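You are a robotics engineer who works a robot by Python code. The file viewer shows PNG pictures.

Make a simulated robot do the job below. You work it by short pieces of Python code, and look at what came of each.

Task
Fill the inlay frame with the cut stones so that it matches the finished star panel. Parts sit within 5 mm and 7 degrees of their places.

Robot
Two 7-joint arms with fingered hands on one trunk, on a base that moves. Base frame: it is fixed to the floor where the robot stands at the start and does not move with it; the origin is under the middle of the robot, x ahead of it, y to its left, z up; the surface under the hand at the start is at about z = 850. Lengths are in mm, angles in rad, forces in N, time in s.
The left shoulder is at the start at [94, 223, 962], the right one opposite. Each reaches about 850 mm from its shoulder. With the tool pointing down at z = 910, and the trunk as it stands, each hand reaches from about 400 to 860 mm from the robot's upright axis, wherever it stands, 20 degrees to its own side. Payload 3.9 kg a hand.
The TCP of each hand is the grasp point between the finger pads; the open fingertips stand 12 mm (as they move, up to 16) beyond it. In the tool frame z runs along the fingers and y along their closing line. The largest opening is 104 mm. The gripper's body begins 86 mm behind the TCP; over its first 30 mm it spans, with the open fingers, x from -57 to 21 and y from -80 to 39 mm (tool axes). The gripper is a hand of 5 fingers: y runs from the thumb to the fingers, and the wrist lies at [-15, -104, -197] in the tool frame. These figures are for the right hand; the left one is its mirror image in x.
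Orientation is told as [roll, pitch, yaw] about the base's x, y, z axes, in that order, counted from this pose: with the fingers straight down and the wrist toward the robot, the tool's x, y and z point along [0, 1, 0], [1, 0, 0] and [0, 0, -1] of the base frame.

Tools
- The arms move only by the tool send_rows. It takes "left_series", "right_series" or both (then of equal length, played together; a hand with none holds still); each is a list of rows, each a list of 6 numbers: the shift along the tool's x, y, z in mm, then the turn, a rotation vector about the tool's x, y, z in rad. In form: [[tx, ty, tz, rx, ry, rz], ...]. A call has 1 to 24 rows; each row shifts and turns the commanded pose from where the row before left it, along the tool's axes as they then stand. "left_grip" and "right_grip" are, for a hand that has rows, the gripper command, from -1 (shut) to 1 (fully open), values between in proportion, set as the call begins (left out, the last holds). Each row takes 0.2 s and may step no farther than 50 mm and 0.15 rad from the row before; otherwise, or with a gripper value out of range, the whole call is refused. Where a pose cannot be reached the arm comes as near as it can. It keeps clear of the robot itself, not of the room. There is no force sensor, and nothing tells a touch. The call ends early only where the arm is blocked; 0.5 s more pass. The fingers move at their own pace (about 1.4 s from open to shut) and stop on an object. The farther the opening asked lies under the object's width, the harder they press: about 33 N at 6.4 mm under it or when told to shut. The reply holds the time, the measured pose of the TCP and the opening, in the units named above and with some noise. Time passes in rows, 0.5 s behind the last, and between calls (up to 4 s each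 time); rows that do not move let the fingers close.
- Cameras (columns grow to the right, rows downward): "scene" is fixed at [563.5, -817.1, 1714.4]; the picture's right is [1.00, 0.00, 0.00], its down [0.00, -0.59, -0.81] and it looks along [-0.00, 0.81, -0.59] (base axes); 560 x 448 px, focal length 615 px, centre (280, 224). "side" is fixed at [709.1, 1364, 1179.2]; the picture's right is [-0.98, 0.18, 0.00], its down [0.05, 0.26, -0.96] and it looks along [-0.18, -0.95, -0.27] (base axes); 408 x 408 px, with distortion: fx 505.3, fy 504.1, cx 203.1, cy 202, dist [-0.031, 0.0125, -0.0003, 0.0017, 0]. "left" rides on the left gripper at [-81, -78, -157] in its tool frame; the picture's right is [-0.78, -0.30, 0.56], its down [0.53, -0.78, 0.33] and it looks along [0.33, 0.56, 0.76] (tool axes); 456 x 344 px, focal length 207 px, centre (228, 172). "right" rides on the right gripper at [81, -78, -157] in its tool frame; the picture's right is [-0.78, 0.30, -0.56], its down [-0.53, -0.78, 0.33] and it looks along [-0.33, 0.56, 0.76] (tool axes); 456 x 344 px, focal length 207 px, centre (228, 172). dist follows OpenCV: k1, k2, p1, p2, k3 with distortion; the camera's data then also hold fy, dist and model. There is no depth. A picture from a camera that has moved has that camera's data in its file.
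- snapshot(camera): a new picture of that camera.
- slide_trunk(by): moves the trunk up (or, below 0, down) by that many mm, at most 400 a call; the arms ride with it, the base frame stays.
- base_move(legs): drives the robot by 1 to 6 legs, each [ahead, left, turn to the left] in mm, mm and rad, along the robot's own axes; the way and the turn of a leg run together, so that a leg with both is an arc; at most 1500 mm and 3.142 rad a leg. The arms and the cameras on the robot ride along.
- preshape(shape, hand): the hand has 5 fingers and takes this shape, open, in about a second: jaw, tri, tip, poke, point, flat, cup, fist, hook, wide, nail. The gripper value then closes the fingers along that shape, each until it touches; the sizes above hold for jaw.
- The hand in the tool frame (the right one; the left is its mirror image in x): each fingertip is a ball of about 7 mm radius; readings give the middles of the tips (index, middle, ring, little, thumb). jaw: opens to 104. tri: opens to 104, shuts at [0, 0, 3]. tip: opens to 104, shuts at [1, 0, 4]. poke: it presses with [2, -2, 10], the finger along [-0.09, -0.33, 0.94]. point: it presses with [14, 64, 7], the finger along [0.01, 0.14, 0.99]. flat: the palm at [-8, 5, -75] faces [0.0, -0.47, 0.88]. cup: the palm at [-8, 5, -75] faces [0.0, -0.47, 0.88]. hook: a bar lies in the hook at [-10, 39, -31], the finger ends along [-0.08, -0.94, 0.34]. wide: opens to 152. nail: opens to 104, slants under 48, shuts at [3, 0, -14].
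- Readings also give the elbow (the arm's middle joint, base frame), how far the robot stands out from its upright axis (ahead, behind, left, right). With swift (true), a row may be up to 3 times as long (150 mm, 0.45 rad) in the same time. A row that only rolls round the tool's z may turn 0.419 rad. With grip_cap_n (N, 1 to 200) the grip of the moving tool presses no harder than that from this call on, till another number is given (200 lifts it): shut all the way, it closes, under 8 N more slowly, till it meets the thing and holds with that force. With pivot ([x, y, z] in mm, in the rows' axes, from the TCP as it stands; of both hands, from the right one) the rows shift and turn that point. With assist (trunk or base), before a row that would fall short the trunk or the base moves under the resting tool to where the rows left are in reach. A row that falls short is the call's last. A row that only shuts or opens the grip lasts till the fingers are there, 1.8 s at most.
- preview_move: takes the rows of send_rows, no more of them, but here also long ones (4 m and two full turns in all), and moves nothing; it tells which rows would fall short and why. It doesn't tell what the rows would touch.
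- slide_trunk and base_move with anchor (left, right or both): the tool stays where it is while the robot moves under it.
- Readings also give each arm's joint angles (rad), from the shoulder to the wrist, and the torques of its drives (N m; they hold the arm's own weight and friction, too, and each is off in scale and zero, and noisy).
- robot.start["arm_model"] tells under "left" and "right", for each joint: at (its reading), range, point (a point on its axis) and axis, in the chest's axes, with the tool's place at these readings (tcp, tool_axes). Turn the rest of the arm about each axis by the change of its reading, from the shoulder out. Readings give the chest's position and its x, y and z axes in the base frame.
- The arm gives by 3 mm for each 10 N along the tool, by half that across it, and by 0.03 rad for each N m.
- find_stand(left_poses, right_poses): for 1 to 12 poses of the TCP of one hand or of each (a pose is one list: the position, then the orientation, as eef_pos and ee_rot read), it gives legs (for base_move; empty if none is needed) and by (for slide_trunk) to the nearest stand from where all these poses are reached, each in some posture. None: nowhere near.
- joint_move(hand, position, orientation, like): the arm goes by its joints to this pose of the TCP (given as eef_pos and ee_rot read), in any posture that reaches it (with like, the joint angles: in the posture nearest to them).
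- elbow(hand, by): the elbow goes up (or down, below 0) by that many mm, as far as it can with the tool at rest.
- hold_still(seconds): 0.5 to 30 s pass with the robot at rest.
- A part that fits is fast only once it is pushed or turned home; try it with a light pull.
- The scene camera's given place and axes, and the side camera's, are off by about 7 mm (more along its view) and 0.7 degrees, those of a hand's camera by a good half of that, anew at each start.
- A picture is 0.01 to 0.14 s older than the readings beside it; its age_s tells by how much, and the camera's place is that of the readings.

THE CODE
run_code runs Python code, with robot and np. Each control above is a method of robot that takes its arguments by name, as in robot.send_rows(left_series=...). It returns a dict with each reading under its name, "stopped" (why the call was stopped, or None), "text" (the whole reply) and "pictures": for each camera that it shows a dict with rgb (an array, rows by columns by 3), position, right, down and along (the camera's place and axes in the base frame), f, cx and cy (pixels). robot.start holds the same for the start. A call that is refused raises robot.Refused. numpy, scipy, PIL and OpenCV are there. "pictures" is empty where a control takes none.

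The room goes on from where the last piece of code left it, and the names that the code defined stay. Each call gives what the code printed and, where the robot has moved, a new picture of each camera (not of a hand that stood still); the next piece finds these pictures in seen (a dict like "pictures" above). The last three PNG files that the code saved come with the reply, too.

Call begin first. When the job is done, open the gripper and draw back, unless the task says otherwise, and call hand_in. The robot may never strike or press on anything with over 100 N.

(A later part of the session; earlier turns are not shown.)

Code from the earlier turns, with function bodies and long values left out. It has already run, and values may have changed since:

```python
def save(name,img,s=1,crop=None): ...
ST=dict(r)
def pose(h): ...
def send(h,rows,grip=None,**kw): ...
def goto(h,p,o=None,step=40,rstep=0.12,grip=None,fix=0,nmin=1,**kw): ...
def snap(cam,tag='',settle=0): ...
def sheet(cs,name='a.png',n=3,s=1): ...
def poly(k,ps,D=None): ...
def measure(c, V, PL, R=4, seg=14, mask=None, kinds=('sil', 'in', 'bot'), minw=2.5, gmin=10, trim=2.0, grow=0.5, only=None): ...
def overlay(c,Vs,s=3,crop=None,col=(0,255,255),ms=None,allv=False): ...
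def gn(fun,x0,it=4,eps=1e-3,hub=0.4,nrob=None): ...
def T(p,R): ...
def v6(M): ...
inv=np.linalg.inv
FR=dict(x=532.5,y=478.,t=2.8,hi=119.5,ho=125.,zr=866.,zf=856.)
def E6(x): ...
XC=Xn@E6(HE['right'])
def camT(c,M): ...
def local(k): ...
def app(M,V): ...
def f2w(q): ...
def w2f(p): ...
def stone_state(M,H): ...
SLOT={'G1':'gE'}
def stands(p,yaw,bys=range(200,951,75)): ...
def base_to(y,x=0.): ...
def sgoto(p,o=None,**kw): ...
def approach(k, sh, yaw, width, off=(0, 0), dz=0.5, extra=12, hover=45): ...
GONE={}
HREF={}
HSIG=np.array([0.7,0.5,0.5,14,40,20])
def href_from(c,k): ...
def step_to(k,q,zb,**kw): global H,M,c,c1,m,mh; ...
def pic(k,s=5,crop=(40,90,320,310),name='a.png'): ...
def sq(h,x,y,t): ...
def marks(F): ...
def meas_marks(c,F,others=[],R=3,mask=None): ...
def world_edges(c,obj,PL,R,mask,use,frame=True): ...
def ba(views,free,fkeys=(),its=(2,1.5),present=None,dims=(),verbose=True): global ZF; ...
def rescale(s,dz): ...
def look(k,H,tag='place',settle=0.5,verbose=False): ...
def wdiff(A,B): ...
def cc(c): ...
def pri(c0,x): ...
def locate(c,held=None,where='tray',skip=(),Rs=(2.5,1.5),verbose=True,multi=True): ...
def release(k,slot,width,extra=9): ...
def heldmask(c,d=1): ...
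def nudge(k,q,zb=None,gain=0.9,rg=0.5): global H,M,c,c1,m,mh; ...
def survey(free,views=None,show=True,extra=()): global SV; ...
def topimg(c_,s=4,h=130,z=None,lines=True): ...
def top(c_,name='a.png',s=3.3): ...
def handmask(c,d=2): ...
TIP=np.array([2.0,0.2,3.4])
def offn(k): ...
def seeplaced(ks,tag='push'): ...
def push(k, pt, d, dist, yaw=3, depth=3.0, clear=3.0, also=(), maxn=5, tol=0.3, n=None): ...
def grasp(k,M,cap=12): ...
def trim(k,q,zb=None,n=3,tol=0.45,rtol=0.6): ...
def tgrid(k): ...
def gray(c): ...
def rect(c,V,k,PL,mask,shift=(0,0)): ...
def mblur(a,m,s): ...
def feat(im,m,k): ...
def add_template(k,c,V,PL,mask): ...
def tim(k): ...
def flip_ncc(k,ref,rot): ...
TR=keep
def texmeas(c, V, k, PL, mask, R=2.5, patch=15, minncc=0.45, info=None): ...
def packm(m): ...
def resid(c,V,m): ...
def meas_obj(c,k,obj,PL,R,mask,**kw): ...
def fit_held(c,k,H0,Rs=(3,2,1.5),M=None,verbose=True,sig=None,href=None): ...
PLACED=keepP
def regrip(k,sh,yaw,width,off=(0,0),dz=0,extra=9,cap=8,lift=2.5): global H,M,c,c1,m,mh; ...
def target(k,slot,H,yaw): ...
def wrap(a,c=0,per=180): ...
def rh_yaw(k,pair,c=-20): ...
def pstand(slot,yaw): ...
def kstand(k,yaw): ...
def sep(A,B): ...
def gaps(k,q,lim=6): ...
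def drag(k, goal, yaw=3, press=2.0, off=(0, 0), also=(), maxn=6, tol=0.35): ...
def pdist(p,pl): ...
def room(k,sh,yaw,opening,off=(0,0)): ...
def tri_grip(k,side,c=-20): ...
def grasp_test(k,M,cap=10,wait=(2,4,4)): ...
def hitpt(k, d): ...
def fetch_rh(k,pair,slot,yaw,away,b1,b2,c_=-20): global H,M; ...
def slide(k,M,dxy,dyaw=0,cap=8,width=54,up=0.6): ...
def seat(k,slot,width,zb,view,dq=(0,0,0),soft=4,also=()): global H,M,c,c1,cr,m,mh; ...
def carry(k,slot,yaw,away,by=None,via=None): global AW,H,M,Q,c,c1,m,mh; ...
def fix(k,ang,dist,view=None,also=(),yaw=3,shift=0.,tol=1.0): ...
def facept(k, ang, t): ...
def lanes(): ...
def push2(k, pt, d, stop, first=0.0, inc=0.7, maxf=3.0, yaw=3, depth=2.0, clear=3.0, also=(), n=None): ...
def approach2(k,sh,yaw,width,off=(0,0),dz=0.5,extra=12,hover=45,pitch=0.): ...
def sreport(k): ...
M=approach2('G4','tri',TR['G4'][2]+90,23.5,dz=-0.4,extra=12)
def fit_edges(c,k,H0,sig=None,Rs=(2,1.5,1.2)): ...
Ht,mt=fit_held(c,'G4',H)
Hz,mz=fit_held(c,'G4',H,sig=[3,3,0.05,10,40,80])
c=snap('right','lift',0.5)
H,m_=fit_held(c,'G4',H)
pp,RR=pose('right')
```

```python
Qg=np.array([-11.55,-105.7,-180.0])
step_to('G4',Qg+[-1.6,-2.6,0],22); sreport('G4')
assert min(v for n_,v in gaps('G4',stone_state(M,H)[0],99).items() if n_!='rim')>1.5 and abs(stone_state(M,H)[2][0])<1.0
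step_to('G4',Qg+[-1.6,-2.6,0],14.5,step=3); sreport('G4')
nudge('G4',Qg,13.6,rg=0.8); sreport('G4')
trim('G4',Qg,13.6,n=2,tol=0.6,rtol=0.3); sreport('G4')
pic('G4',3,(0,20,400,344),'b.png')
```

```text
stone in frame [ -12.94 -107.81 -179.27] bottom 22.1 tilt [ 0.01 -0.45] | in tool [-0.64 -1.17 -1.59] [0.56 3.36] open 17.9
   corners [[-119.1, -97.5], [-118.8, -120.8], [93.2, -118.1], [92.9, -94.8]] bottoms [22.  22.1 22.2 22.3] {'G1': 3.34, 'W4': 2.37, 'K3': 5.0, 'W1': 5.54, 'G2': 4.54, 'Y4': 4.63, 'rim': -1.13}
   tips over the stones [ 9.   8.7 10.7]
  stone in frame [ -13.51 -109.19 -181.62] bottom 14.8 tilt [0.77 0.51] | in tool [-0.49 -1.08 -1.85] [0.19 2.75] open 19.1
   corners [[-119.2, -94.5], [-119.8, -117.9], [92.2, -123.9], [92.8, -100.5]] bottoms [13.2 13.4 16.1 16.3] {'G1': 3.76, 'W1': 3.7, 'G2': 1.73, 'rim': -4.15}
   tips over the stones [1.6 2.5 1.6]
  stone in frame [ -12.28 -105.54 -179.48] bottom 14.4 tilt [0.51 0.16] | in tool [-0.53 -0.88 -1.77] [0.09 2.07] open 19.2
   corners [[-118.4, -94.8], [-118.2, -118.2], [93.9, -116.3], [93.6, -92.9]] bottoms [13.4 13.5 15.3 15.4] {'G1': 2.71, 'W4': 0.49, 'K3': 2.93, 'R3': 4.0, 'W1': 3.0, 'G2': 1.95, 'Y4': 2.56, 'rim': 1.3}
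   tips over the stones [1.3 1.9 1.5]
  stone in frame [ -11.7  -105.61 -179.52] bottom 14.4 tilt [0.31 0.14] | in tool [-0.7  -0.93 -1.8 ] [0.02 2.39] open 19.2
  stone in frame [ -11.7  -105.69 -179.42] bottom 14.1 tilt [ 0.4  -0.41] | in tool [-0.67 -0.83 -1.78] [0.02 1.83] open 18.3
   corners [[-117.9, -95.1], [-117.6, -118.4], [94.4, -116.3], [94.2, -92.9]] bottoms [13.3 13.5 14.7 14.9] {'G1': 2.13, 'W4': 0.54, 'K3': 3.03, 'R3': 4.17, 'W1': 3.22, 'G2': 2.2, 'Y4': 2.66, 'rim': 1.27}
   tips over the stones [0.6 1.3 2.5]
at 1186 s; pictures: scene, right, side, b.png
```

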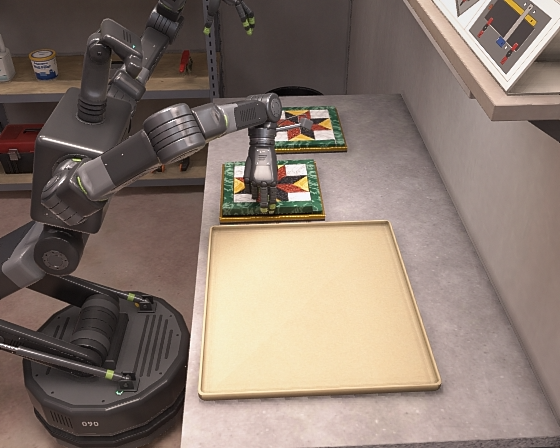

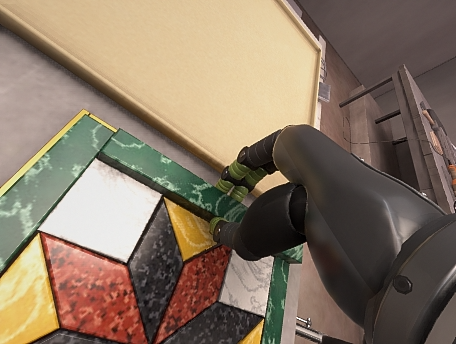

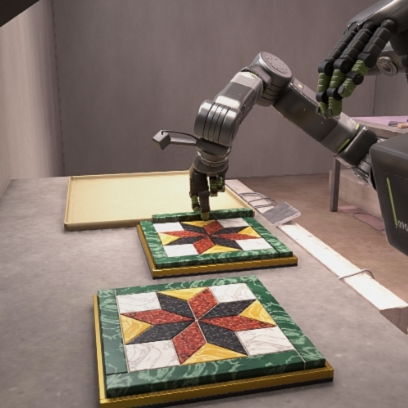

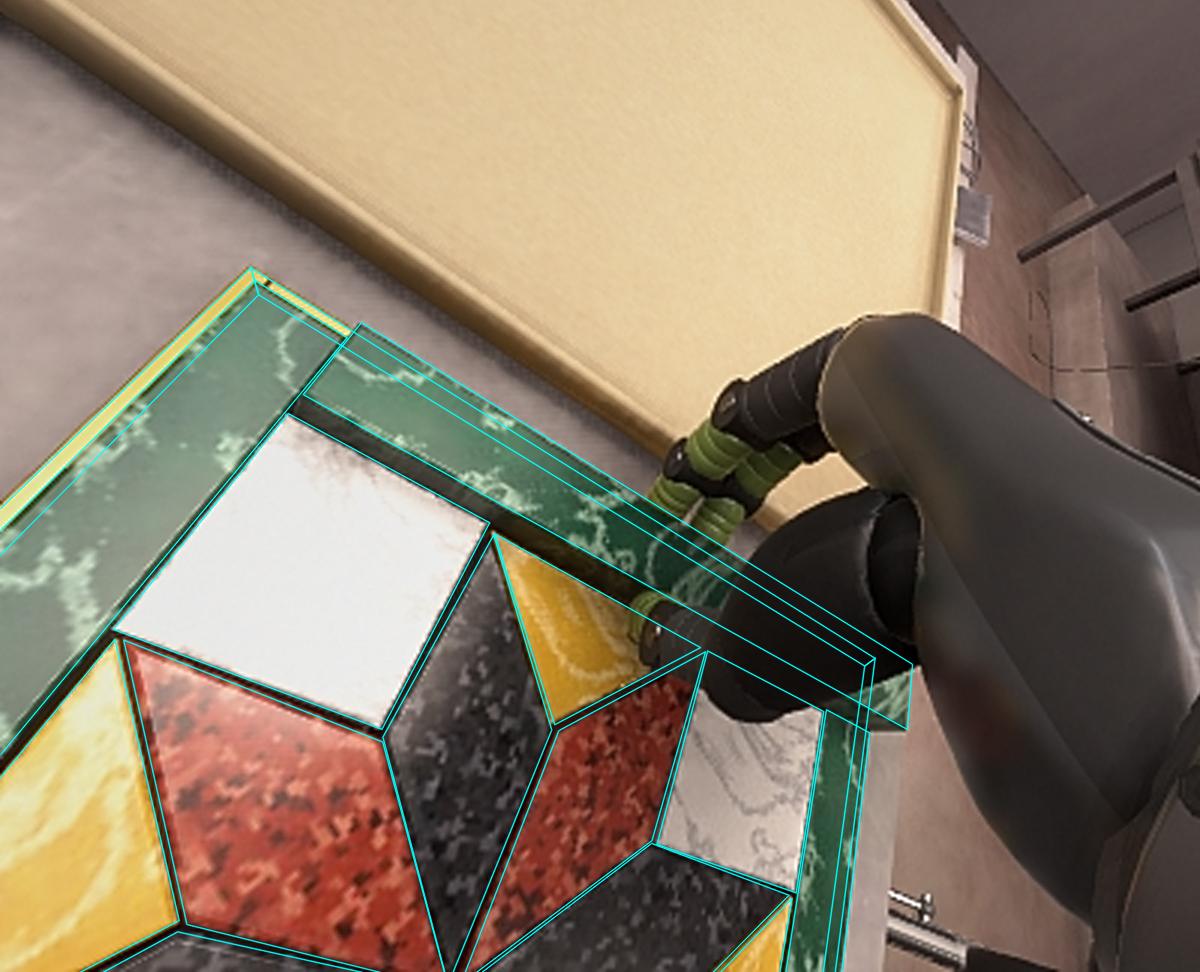

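```python
c,c1,M,H,m,mh=look('G4',H,settle=0.0); sreport('G4')
for i in range(3):
    q=stone_state(M,H)[0]
    if gaps('G4',q)['rim']>1.0: break
    nudge('G4',Qg,13.8,rg=0.7); sreport('G4')
assert gaps('G4',stone_state(M,H)[0])['rim']>1.0
cr=release('G4','gS',23.5,extra=9)
survey(['G4','W4','Y4'],[([530,370,945],-30)]); print(gaps('G4',w2f(PLACED['G4'])))
```

```text
stone in frame [ -11.7  -105.69 -179.42] bottom 14.1 tilt [ 0.4  -0.41] | in tool [-0.67 -0.83 -1.78] [0.02 1.84] open 18.3
   corners [[-117.9, -95.1], [-117.6, -118.5], [94.4, -116.3], [94.2, -92.9]] bottoms [13.3 13.5 14.7 14.9] {'G1': 2.13, 'W4': 0.54, 'K3': 3.03, 'R3': 4.18, 'W1': 3.23, 'G2': 2.21, 'Y4': 2.66, 'rim': 1.26}
   tips over the stones [0.6 1.3 2.5]
ba n=638 res=0.11 {} {} view dev rms [0.11 0.1  0.39 0.86 0.45 0.58]
   G4 gS off nominal [ 0.62 -0.32 -0.26] sd [0.08 0.08 0.07] moved [-0.15 -1.52 -0.84]
   W4 sSE off nominal [2.07 1.04 0.3 ] sd [0.1  0.09 0.26] moved [ 0.18 -0.09 -0.19]
   Y4 tS off nominal [ 2.33  2.43 -0.26] sd [0.12 0.08 0.34] moved [ 0.15 -0.41 -0.  ]
{'G1': 2.42, 'W4': 2.92, 'K3': 5.29, 'R3': 5.32, 'W1': 3.58, 'G2': 2.19, 'Y4': 4.5, 'rim': 0.34}
at 1194 s; pictures: scene, right, side, a.png
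```

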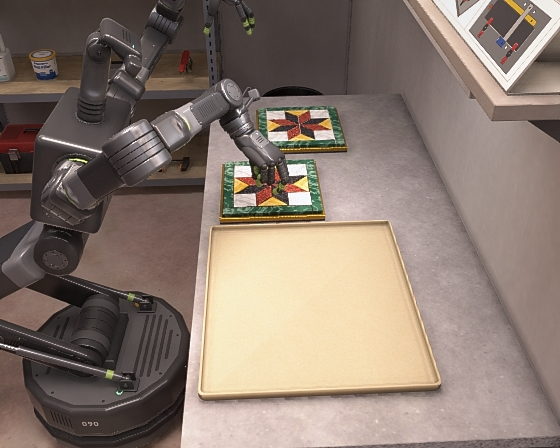

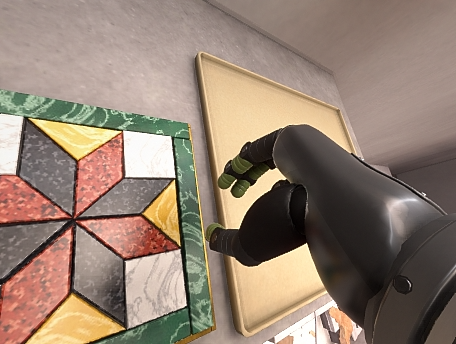

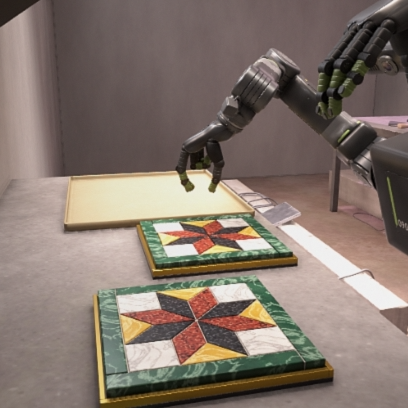

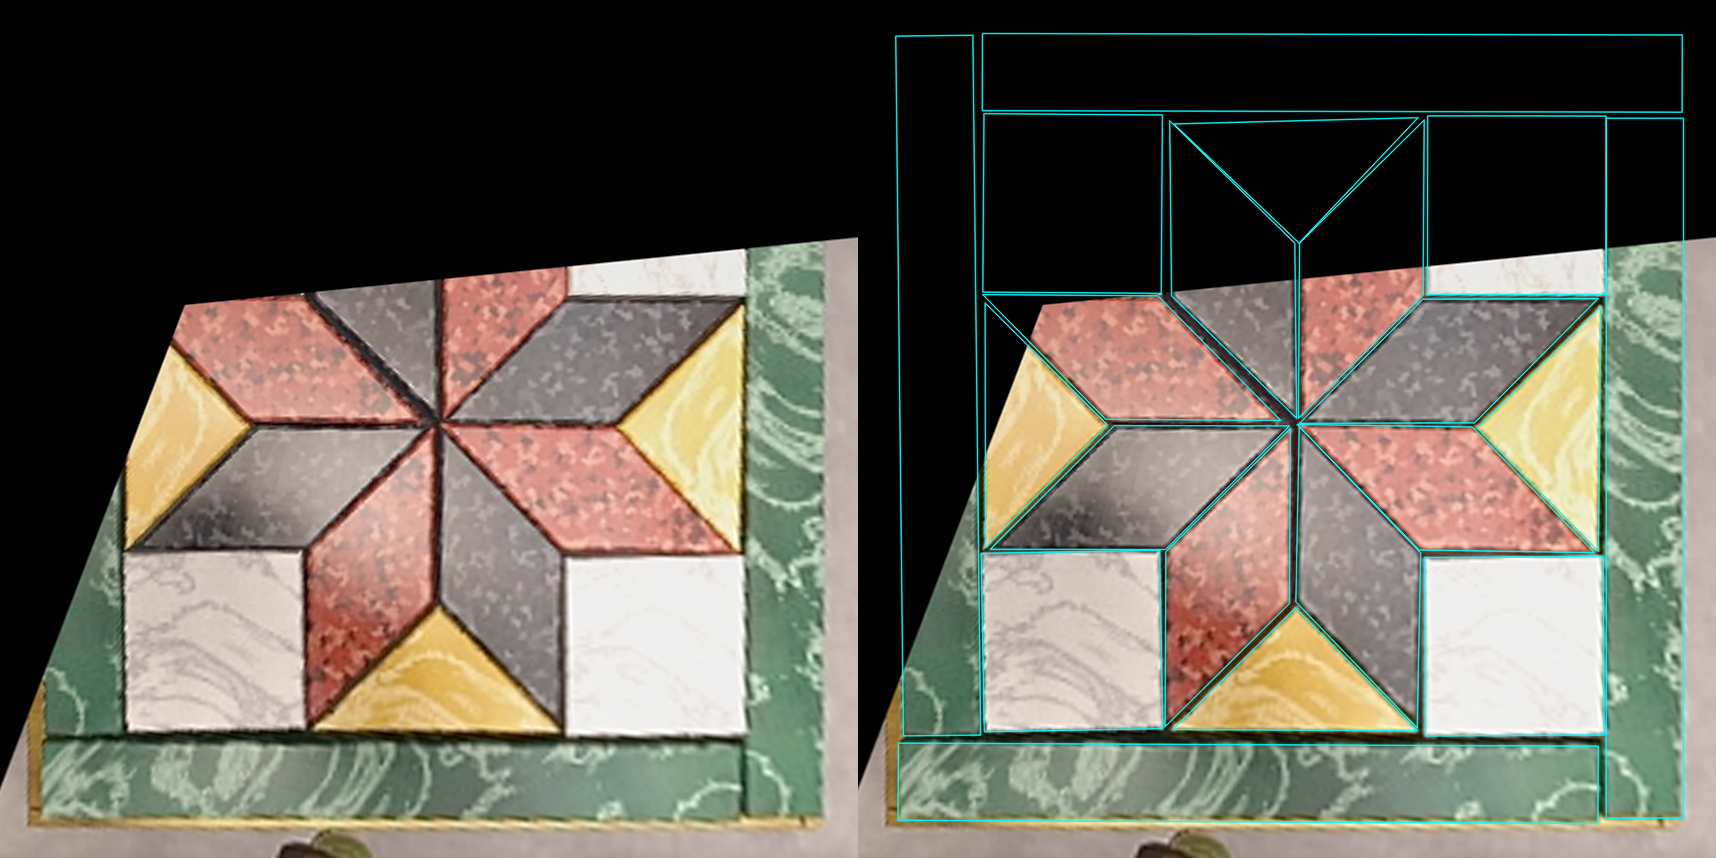

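```python
views=[([560,400,975],-20),([600,470,975],-45),([540,470,965],0),([500,420,965],10),([470,420,960],-5),([560,380,965],10)]
ok=[]
for p_,o in views: print(p_,o,stands(p_,o,[515]))
```

```text
[560, 400, 975] -20 {515: 0.41}
[600, 470, 975] -45 {515: 0.33}
[540, 470, 965] 0 {515: 0.5}
[500, 420, 965] 10 {515: 0.52}
[470, 420, 960] -5 {515: 0.41}
[560, 380, 965] 10 {515: 0.59}
at 1194 s; pictures: none, as the robot has not moved
```

```python
SVall=[]
for p_,o in views:
    sgoto(p_,o); SVall.append(snap('right','survey',0.5))
for x_ in SVall: locate(x_,None,'frame',verbose=False)
FR0=dict(FR); print(FR0)
MM,r,dv=ba(SVall,list(PLACED),its=(2.5,1.5,1.2))
E={k:offn(k) for k in PLACED}
print({k:round(float(np.hypot(*e[:2])),1) for k,e in E.items()})
top(SVall[3],'a.png')
```

```text
{'x': 531.3551523015863, 'y': 477.313767484195, 't': 2.784248088039369, 'hi': 119.71457871553109, 'ho': 125.18894591158863, 'zr': 865.3173187439512, 'zf': 856.4601212746844, 'bi': 0.0, 'bs': 0.0, 'z0': 850.700056068671, 'rx': 611.3567646560161, 'ry': 800.2296266688751, 'rt': 2.9905288768327085, 'hb': 125.65229961735794, 'hs': 118.75481501808648}
ba n=2639 res=0.07 {} {} view dev rms [0.5  0.62 0.49 0.69 0.59 0.71]
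   G1 gE off nominal [2.03 1.2  0.11] sd [0.1  0.09 0.06] moved [0.6  0.39 0.12]
   G3 gN off nominal [1.47 1.22 0.1 ] sd [0.09 0.07 0.04] moved [0.45 0.05 0.22]
   W2 sNE off nominal [3.23 1.56 0.05] sd [0.1  0.08 0.14] moved [0.43 0.31 0.11]
   K4 r0 off nominal [ 2.43  1.46 -0.1 ] sd [0.09 0.09 0.14] moved [ 0.71  0.28 -0.29]
   R1 r1 off nominal [4.7  2.22 0.4 ] sd [0.08 0.08 0.11] moved [1.82 0.88 0.77]
   Y1 tN off nominal [3.28 0.15 1.51] sd [0.1  0.08 0.22] moved [0.4  0.13 0.04]
   K2 r2 off nominal [3.53 1.39 0.84] sd [0.08 0.09 0.13] moved [0.45 0.1  0.23]
   W3 sNW off nominal [ 2.    1.79 -0.29] sd [0.08 0.1  0.14] moved [0.42 0.03 0.11]
   Y3 tE off nominal [ 1.69  0.47 -0.41] sd [0.1  0.11 0.27] moved [0.66 0.25 0.11]
   R2 r7 off nominal [ 1.7   2.11 -0.69] sd [0.09 0.1  0.17] moved [0.89 0.5  0.14]
   W4 sSE off nominal [2.9  1.26 0.44] sd [0.11 0.1  0.19] moved [0.82 0.26 0.14]
   K3 r6 off nominal [ 2.78  2.85 -1.21] sd [0.09 0.1  0.18] moved [ 0.85  0.53 -0.09]
   R4 r3 off nominal [ 0.53  2.3  -0.3 ] sd [0.07 0.1  0.15] moved [0.55 0.07 0.1 ]
   K1 r4 off nominal [ 3.    1.96 -0.  ] sd [0.07 0.1  0.13] moved [0.57 0.06 0.09]
   R3 r5 off nominal [ 2.11  2.35 -0.2 ] sd [0.08 0.1  0.15] moved [0.7  0.1  0.08]
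   W1 sSW off nominal [1.98 2.52 0.99] sd [0.07 0.11 0.13] moved [ 0.61 -0.07 -0.01]
   Y2 tW off nominal [2.56 1.29 0.2 ] sd [0.07 0.12 0.21] moved [ 0.62 -0.01  0.1 ]
   G2 gW off nominal [1.4  1.51 0.53] sd [0.06 0.11 0.05] moved [ 0.35  0.77 -0.1 ]
   Y4 tS off nominal [ 3.07  2.55 -0.14] sd [0.12 0.12 0.31] moved [0.74 0.15 0.12]
   G4 gS off nominal [ 1.41 -0.28 -0.12] sd [0.08 0.11 0.06] moved [0.78 0.08 0.14]
{'G1': 2.4, 'G3': 1.9, 'W2': 3.6, 'K4': 2.8, 'R1': 5.2, 'Y1': 3.3, 'K2': 3.8, 'W3': 2.7, 'Y3': 1.8, 'R2': 2.7, 'W4': 3.2, 'K3': 4.0, 'R4': 2.4, 'K1': 3.6, 'R3': 3.2, 'W1': 3.2, 'Y2': 2.9, 'G2': 2.1, 'Y4': 4.0, 'G4': 1.4}
at 1205 s; pictures: scene, right, side, a.png
```

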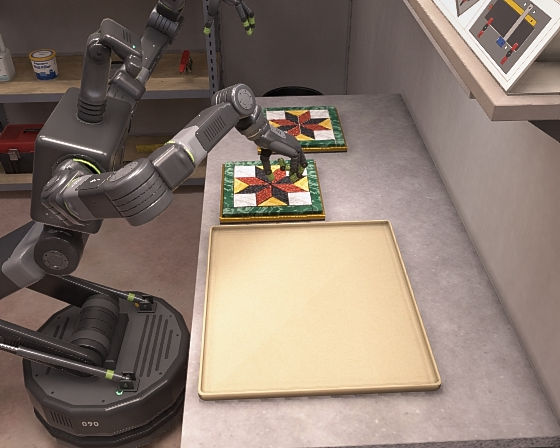

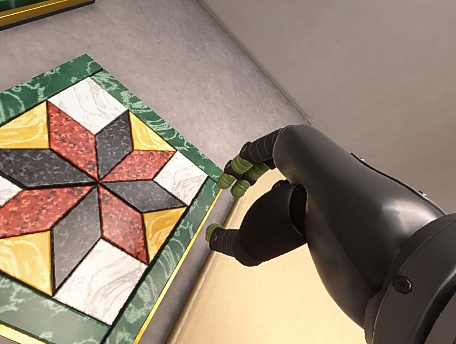

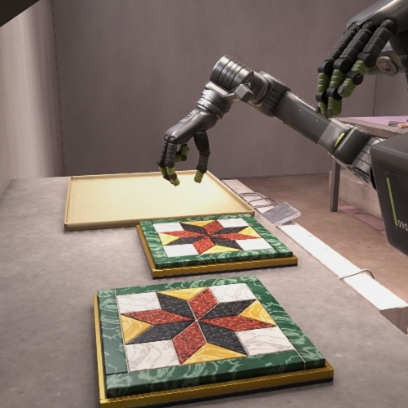

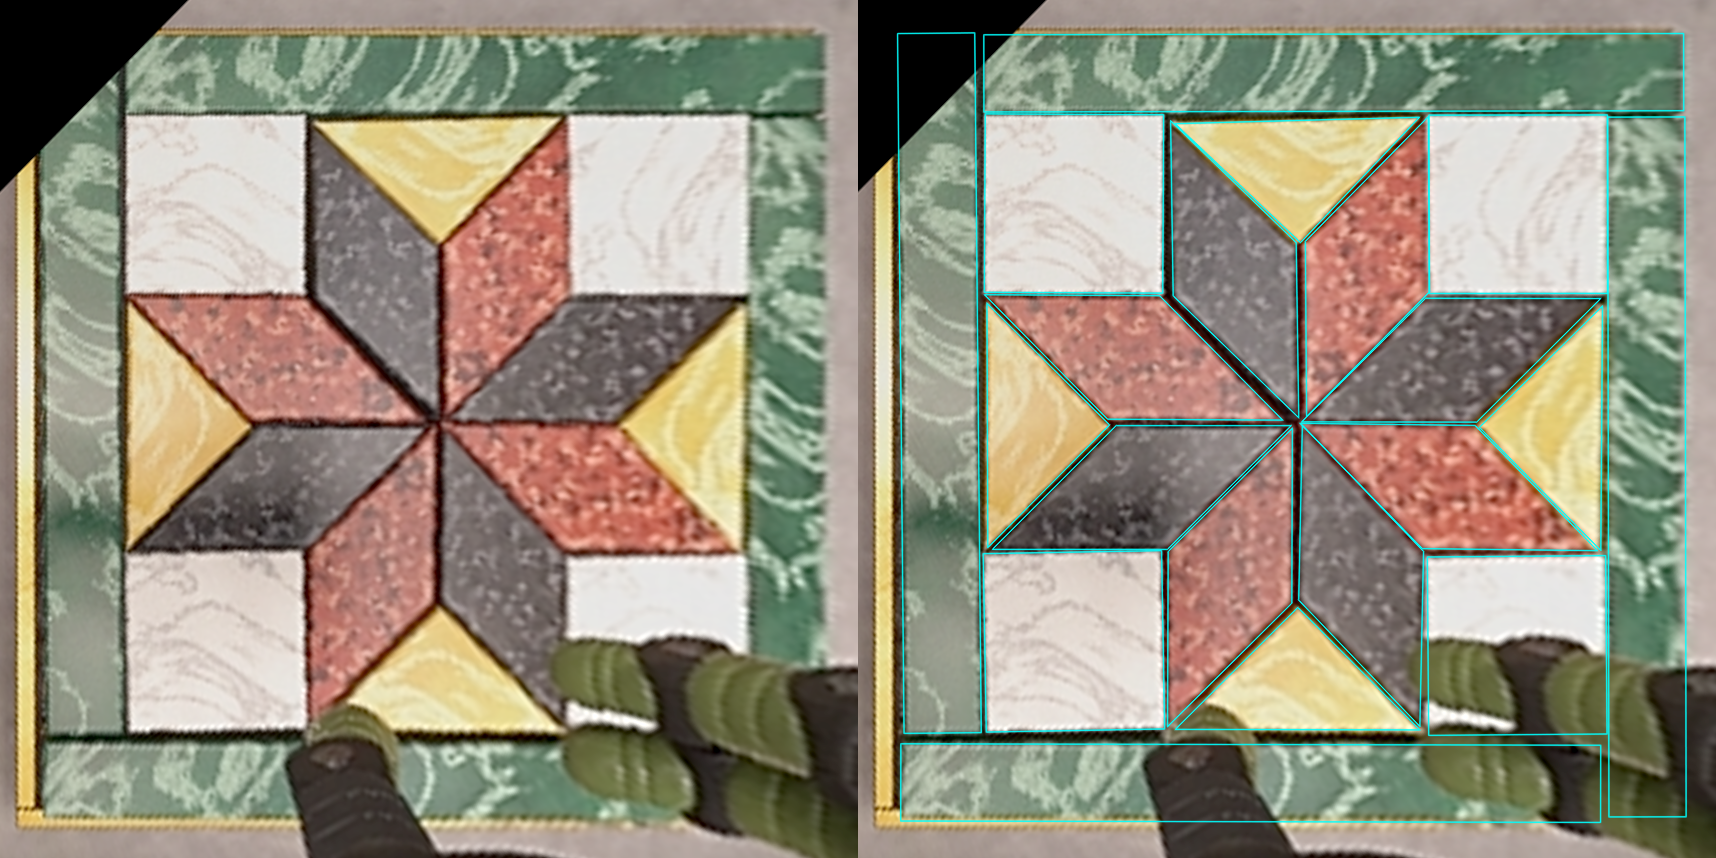

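```python
print(gaps('R1',w2f(PLACED['R1'])))
ims=[]
for c_ in SVall:
    a=topimg(c_,6,lines=False); b=topimg(c_,6)
    x0,x1,y0,y1=[(130-15)*6,(130+60)*6,(130-105)*6,(130+10)*6]
    ims.append(a[y0:y1,x0:x1])
b=topimg(SVall[2],6); ims.append(b[y0:y1,x0:x1]); b=topimg(SVall[1],6); ims.append(b[y0:y1,x0:x1])
sheet(ims,'a.png',4)
```

```text
{'G3': 1.66, 'W2': -0.12, 'K4': 0.1, 'Y1': 0.8, 'K2': 2.39, 'R2': 2.13, 'K3': 2.74, 'K1': 4.7, 'R3': 4.34}
at 1205 s; pictures: a.png
```

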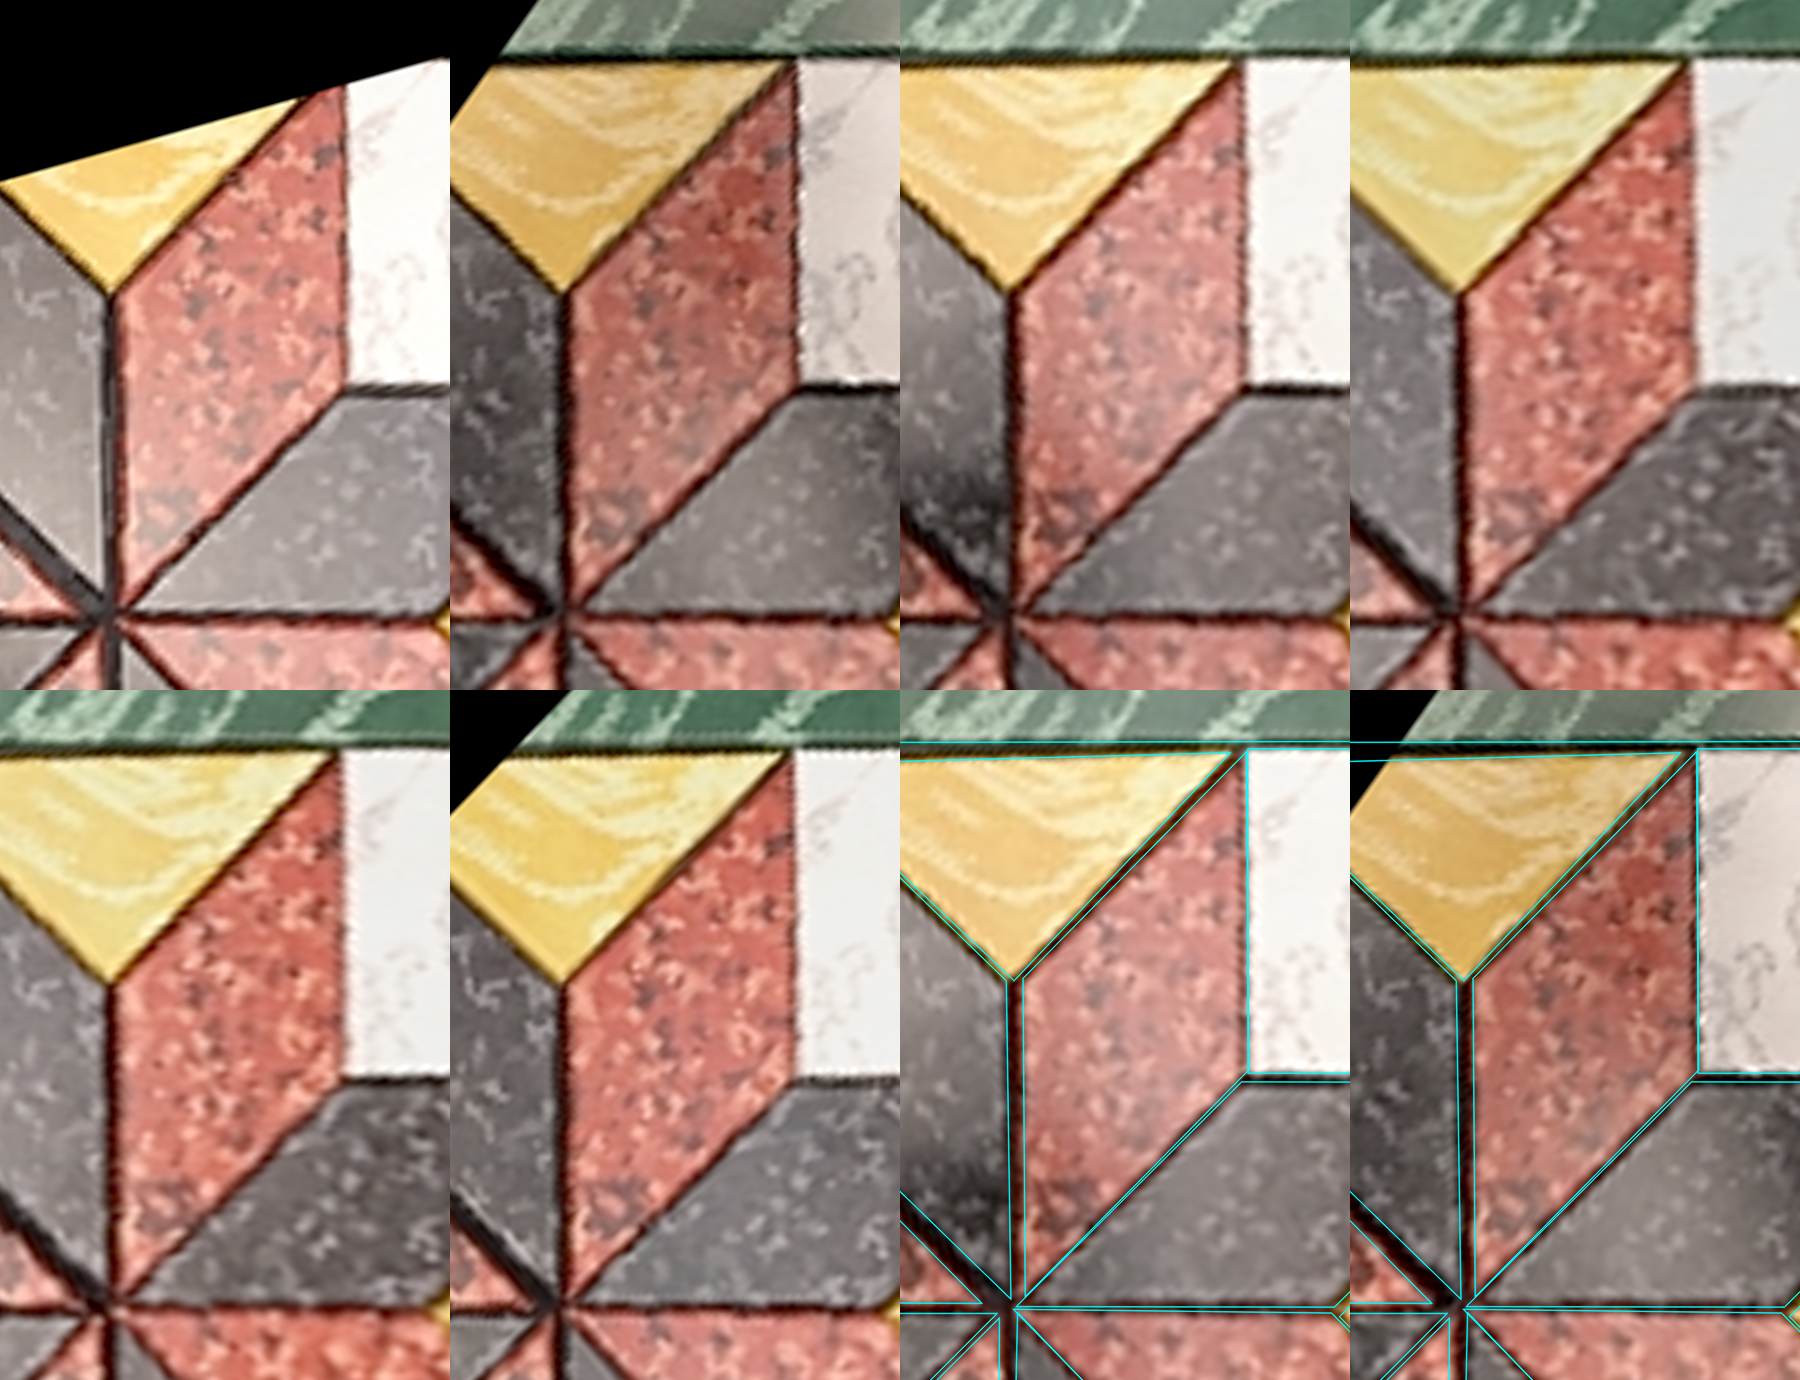

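```python
for k in PLACED: PLACED[k]=PLACED[k]-[0.61,0.17,0.11]
def table():
    for k in PLACED:
        e=offn(k); print('  %s %-3s (%5.1f,%5.1f) %5.1f deg  -> %.1f mm'%(k,SLOT[k],e[0],e[1],e[2],np.hypot(*e[:2])),{n:v for n,v in gaps(k,w2f(PLACED[k]),1.0).items()})
table()
p=f2w(np.array([128,66,0.])); print(p,stands([p[0],p[1],885],3,range(450,751,50)))
p=f2w(np.array([128,-66,0.])); print(p,stands([p[0],p[1],885],3,range(450,751,50)))
print(TIP)
```

```text
G1 gE  (  1.4,  1.1)  -0.0 deg  -> 1.8 mm {'W2': 0.24, 'W4': 0.42, 'rim': -0.28}
  G3 gN  (  0.9,  1.1)  -0.0 deg  -> 1.4 mm {'W3': 0.72, 'rim': 0.04}
  W2 sNE (  2.6,  1.4)  -0.1 deg  -> 3.0 mm {'G1': 0.24, 'R1': -0.16}
  K4 r0  (  1.8,  1.3)  -0.2 deg  -> 2.2 mm {'R1': 0.11, 'R2': 0.45}
  R1 r1  (  4.1,  2.1)   0.3 deg  -> 4.6 mm {'W2': -0.16, 'K4': 0.11, 'Y1': 0.82}
  Y1 tN  (  2.7,  0.0)   1.4 deg  -> 2.7 mm {'R1': 0.82, 'K2': 0.29}
  K2 r2  (  2.9,  1.3)   0.7 deg  -> 3.2 mm {'Y1': 0.29}
  W3 sNW (  1.4,  1.6)  -0.4 deg  -> 2.1 mm {'G3': 0.72, 'R4': 0.73}
  Y3 tE  (  1.1,  0.3)  -0.5 deg  -> 1.1 mm {'R2': 0.55}
  R2 r7  (  1.1,  2.0)  -0.8 deg  -> 2.2 mm {'K4': 0.45, 'Y3': 0.55, 'K3': -0.15}
  W4 sSE (  2.3,  1.1)   0.3 deg  -> 2.5 mm {'G1': 0.42}
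  K3 r6  (  2.2,  2.7)  -1.3 deg  -> 3.5 mm {'R2': -0.15, 'Y4': 0.75}
  R4 r3  ( -0.1,  2.2)  -0.4 deg  -> 2.2 mm {'W3': 0.73, 'Y2': 0.84}
  K1 r4  (  2.4,  1.8)  -0.1 deg  -> 3.0 mm {'R3': 0.63, 'W1': 0.4}
  R3 r5  (  1.5,  2.2)  -0.3 deg  -> 2.7 mm {'K1': 0.63, 'W1': 0.86}
  W1 sSW (  1.4,  2.4)   0.9 deg  -> 2.7 mm {'K1': 0.4, 'R3': 0.86}
  Y2 tW  (  1.9,  1.1)   0.1 deg  -> 2.3 mm {'R4': 0.84}
  G2 gW  (  0.8,  1.4)   0.4 deg  -> 1.6 mm {'rim': -0.32}
  Y4 tS  (  2.5,  2.4)  -0.3 deg  -> 3.4 mm {'K3': 0.75}
  G4 gS  (  0.8, -0.4)  -0.2 deg  -> 0.9 mm {'rim': 0.29}
[656.   549.45   2.78] {450: 0.34, 500: 0.5, 550: 0.64, 600: 0.73, 650: 0.73, 700: 0.75, 750: 0.7}
[662.41 417.61   2.78] {450: 0.72, 500: 0.73, 550: 0.75, 600: 0.73, 650: 0.62, 700: 0.5, 750: 0.36}
[2.  0.2 3.4]
at 1205 s; pictures: none, as the robot has not moved
```

```python
def relstop(ax,amount):
    b=[]
    def f(e):
        if not b: b.append(e[ax]); return False
        return abs(e[ax]-b[0])>amount
    return f
P=poly('G',w2f(PLACED['G1'])); xe=P[:,0].max(); print(xe)
sgoto([620,500,940],3)
push2('W2',np.array([xe,50.]),[-1,0],relstop(0,1.2),first=0.3,inc=0.7,maxf=3.0,depth=0.3,clear=3.5,also=['R1','G1','Y1','K2'])
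survey(['G1','W2','R1','Y1','K2','K4','Y3','W4'],[([560,470,950],0),([560,420,950],0)])
```

```text
119.99374280582532
   {'W2': array([ 2.7 ,  1.35, -0.09])}
   {'W2': array([ 2.72,  1.39, -0.06])}
   finger error [-0.04 -0.16 -0.16]
K2 not seen
   {'W2': array([ 2.68,  1.37, -0.07]), 'R1': array([4.11, 1.99, 0.51]), 'G1': array([1.26, 0.98, 0.12]), 'Y1': array([3.02, 0.34, 1.32]), 'K2': array([2.91, 1.25, 0.73])}
   finger -1.49
K2 not seen
   {'W2': array([ 2.65,  1.32, -0.06]), 'R1': array([4.08, 1.95, 0.57]), 'G1': array([1.27, 0.93, 0.14]), 'Y1': array([2.98, 0.34, 1.27]), 'K2': array([2.91, 1.25, 0.73])}
   finger -0.12
K2 not seen
   {'W2': array([ 2.66,  1.37, -0.04]), 'R1': array([4.09, 1.99, 0.56]), 'G1': array([1.27, 0.96, 0.14]), 'Y1': array([2.97, 0.38, 1.23]), 'K2': array([2.91, 1.25, 0.73])}
   finger -0.13
K2 not seen
   {'W2': array([ 2.71,  1.4 , -0.05]), 'R1': array([4.09, 2.05, 0.39]), 'G1': array([1.26, 0.97, 0.1 ]), 'Y1': array([2.97, 0.43, 1.25]), 'K2': array([2.91, 1.25, 0.73])}
   finger 0.80
K2 not seen
   {'W2': array([2.65, 1.35, 0.04]), 'R1': array([4.06, 1.96, 0.4 ]), 'G1': array([1.27, 0.99, 0.15]), 'Y1': array([2.91, 0.33, 1.27]), 'K2': array([2.91, 1.25, 0.73])}
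   finger 1.49
K2 not seen
   {'W2': array([2.15, 1.28, 0.16]), 'R1': array([3.61, 1.97, 0.51]), 'G1': array([1.  , 0.95, 0.31]), 'Y1': array([2.95, 0.32, 1.26]), 'K2': array([2.91, 1.25, 0.73])}
   finger 2.25
K2 not seen
   {'W2': array([0.69, 1.03, 0.62]), 'R1': array([2.34, 1.54, 1.12]), 'G1': array([0.2 , 1.  , 0.79]), 'Y1': array([2.8 , 0.35, 1.1 ]), 'K2': array([2.91, 1.25, 0.73])}
   finger 2.72
ba n=1032 res=0.07 {} {} view dev rms [0.27 0.12 0.75 0.22 0.73 0.09]
   G1 gE off nominal [0.23 1.11 0.75] sd [0.08 0.07 0.06] moved [ 0.02  0.11 -0.04]
   W2 sNE off nominal [0.56 1.16 0.68] sd [0.06 0.07 0.17] moved [-0.14  0.12  0.07]
   R1 r1 off nominal [2.23 1.68 1.08] sd [0.06 0.06 0.16] moved [-0.12  0.13 -0.04]
   Y1 tN off nominal [2.56 0.11 1.25] sd [0.1  0.07 0.28] moved [-0.23 -0.26  0.15]
   K2 r2 off nominal [2.95 1.25 0.87] sd [0.06 0.07 0.19] moved [ 0.04 -0.01  0.15]
   K4 r0 off nominal [ 1.71  1.31 -0.01] sd [0.07 0.07 0.2 ] moved [-0.1  -0.02  0.2 ]
   Y3 tE off nominal [0.68 0.44 0.61] sd [0.08 0.1  0.34] moved [-0.4   0.08  1.13]
   W4 sSE off nominal [1.92 1.09 0.64] sd [0.14 0.11 0.36] moved [-0.36 -0.05  0.31]
at 1227 s; pictures: scene, right, side, a.png
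```

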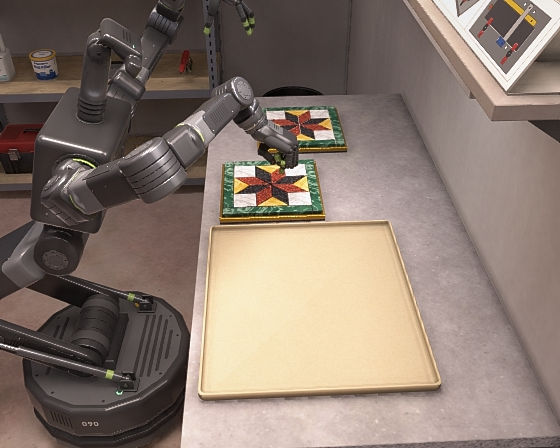

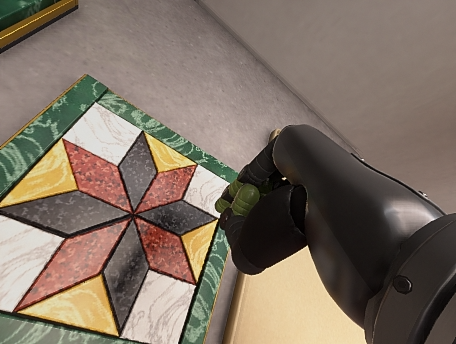

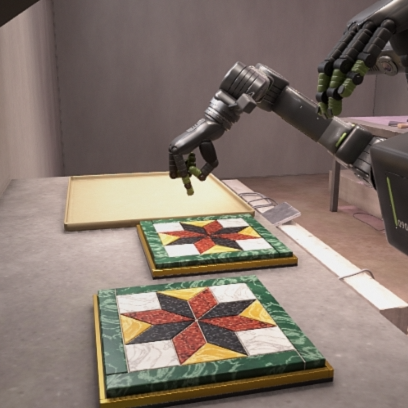

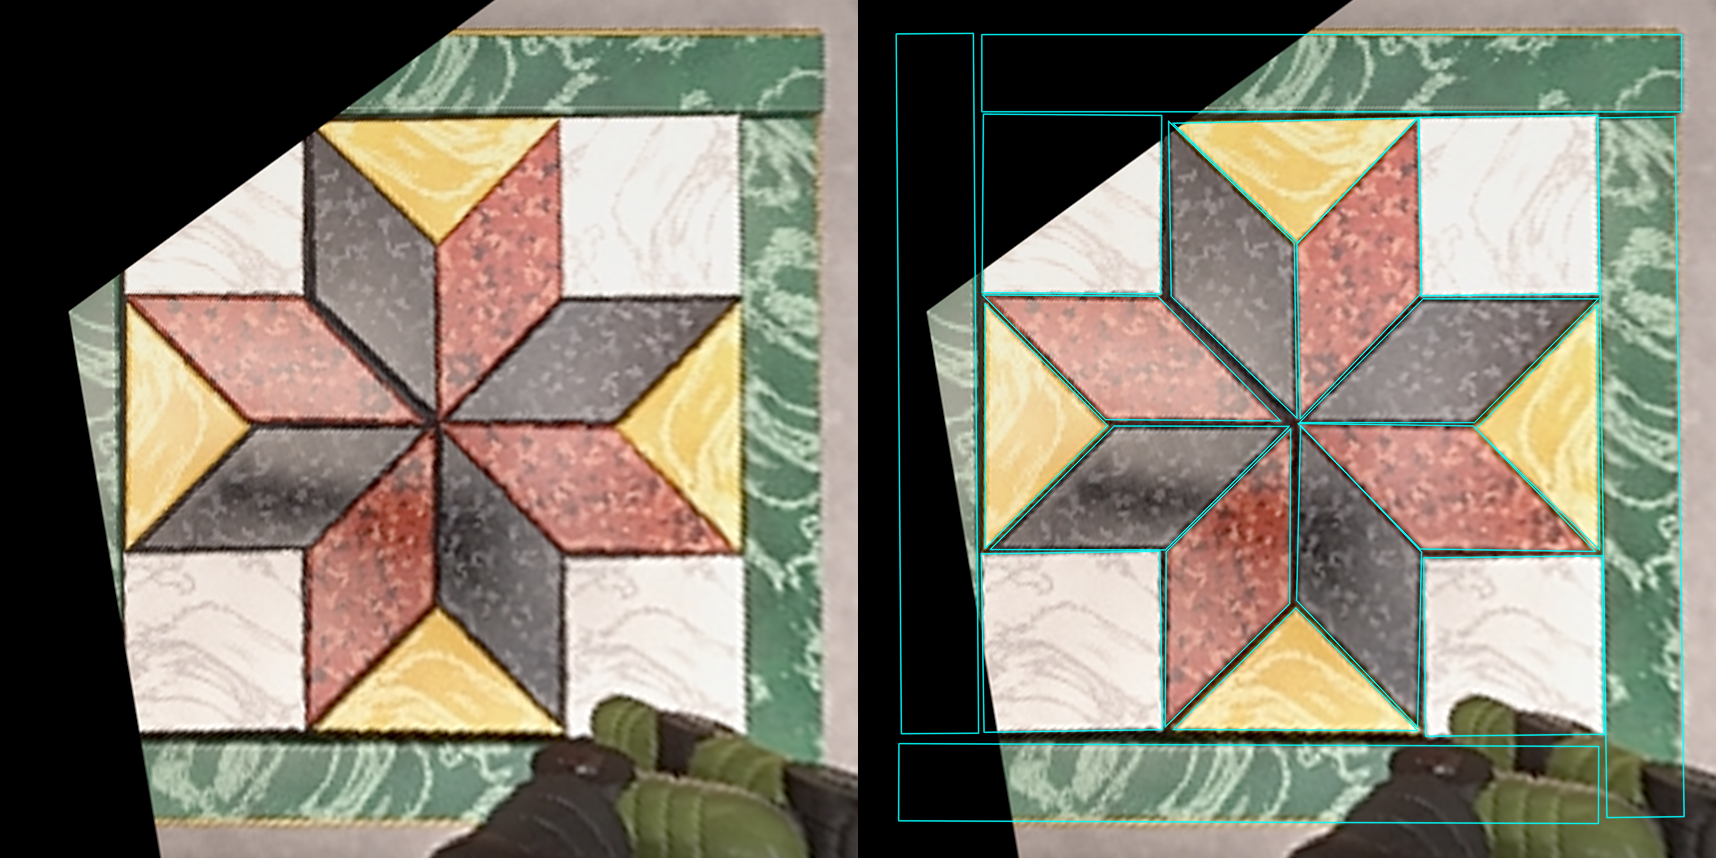

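```python
q=w2f(PLACED['G1']); yy=-68.; xe=q[0]+11.7-(yy-q[1])*np.tan(np.radians(offn('G1')[2])); print(xe)
sgoto([630,420,940],3)
push2('W4',np.array([xe,yy]),[-1,0],relstop(0,1.0),first=0.8,inc=0.7,maxf=3.0,depth=0.3,clear=3.5,also=['G1'])
survey(['G1','W4','K3','Y4','R2','Y3','W2','R1','K4'],[([570,390,950],0),([560,420,960],-20)])
```

```text
119.54920786726463
   {'W4': array([1.94, 1.02, 0.6 ])}
   {'W4': array([1.96, 0.96, 0.59])}
   finger error [-0.61  0.32 -0.23]
   {'W4': array([2.01, 0.96, 0.66]), 'G1': array([0.4 , 1.24, 0.85])}
   finger -0.71
   {'W4': array([1.99, 1.04, 0.62]), 'G1': array([0.3 , 1.18, 0.79])}
   finger 0.30
   {'W4': array([1.93, 1.04, 0.58]), 'G1': array([0.29, 1.15, 0.77])}
   finger 1.31
   {'W4': array([1.91, 1.03, 0.57]), 'G1': array([0.27, 1.15, 0.74])}
   finger 2.11
   {'W4': array([1.17, 1.11, 0.26]), 'G1': array([-0.17,  1.08,  0.33])}
   finger 2.38
   {'W4': array([1.23, 1.05, 0.26]), 'G1': array([-0.07,  1.21,  0.37])}
   finger 3.03
ba n=1002 res=0.08 {} {} view dev rms [0.06 0.28 0.45 0.44 0.15 0.29]
   G1 gE off nominal [-0.23  1.1   0.35] sd [0.07 0.06 0.06] moved [-0.15 -0.12 -0.02]
   W4 sSE off nominal [1.18 1.12 0.28] sd [0.07 0.07 0.16] moved [-0.05  0.06  0.02]
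   K3 r6 off nominal [ 2.11  2.65 -1.25] sd [0.07 0.07 0.19] moved [-0.05 -0.06  0.06]
   Y4 tS off nominal [ 2.55  2.34 -0.34] sd [0.12 0.09 0.29] moved [ 0.1  -0.06 -0.09]
   R2 r7 off nominal [ 1.05  1.9  -0.73] sd [0.07 0.07 0.19] moved [-0.03 -0.07  0.07]
   Y3 tE off nominal [0.62 0.49 0.6 ] sd [0.08 0.09 0.29] moved [-0.06  0.05 -0.01]
   W2 sNE off nominal [0.45 1.13 0.72] sd [0.07 0.07 0.16] moved [-0.11 -0.03  0.03]
   R1 r1 off nominal [2.18 1.68 1.11] sd [0.06 0.06 0.15] moved [-0.05 -0.01  0.03]
   K4 r0 off nominal [1.62 1.33 0.02] sd [0.07 0.06 0.17] moved [-0.1   0.02  0.03]
at 1244 s; pictures: scene, right, side, a.png
```

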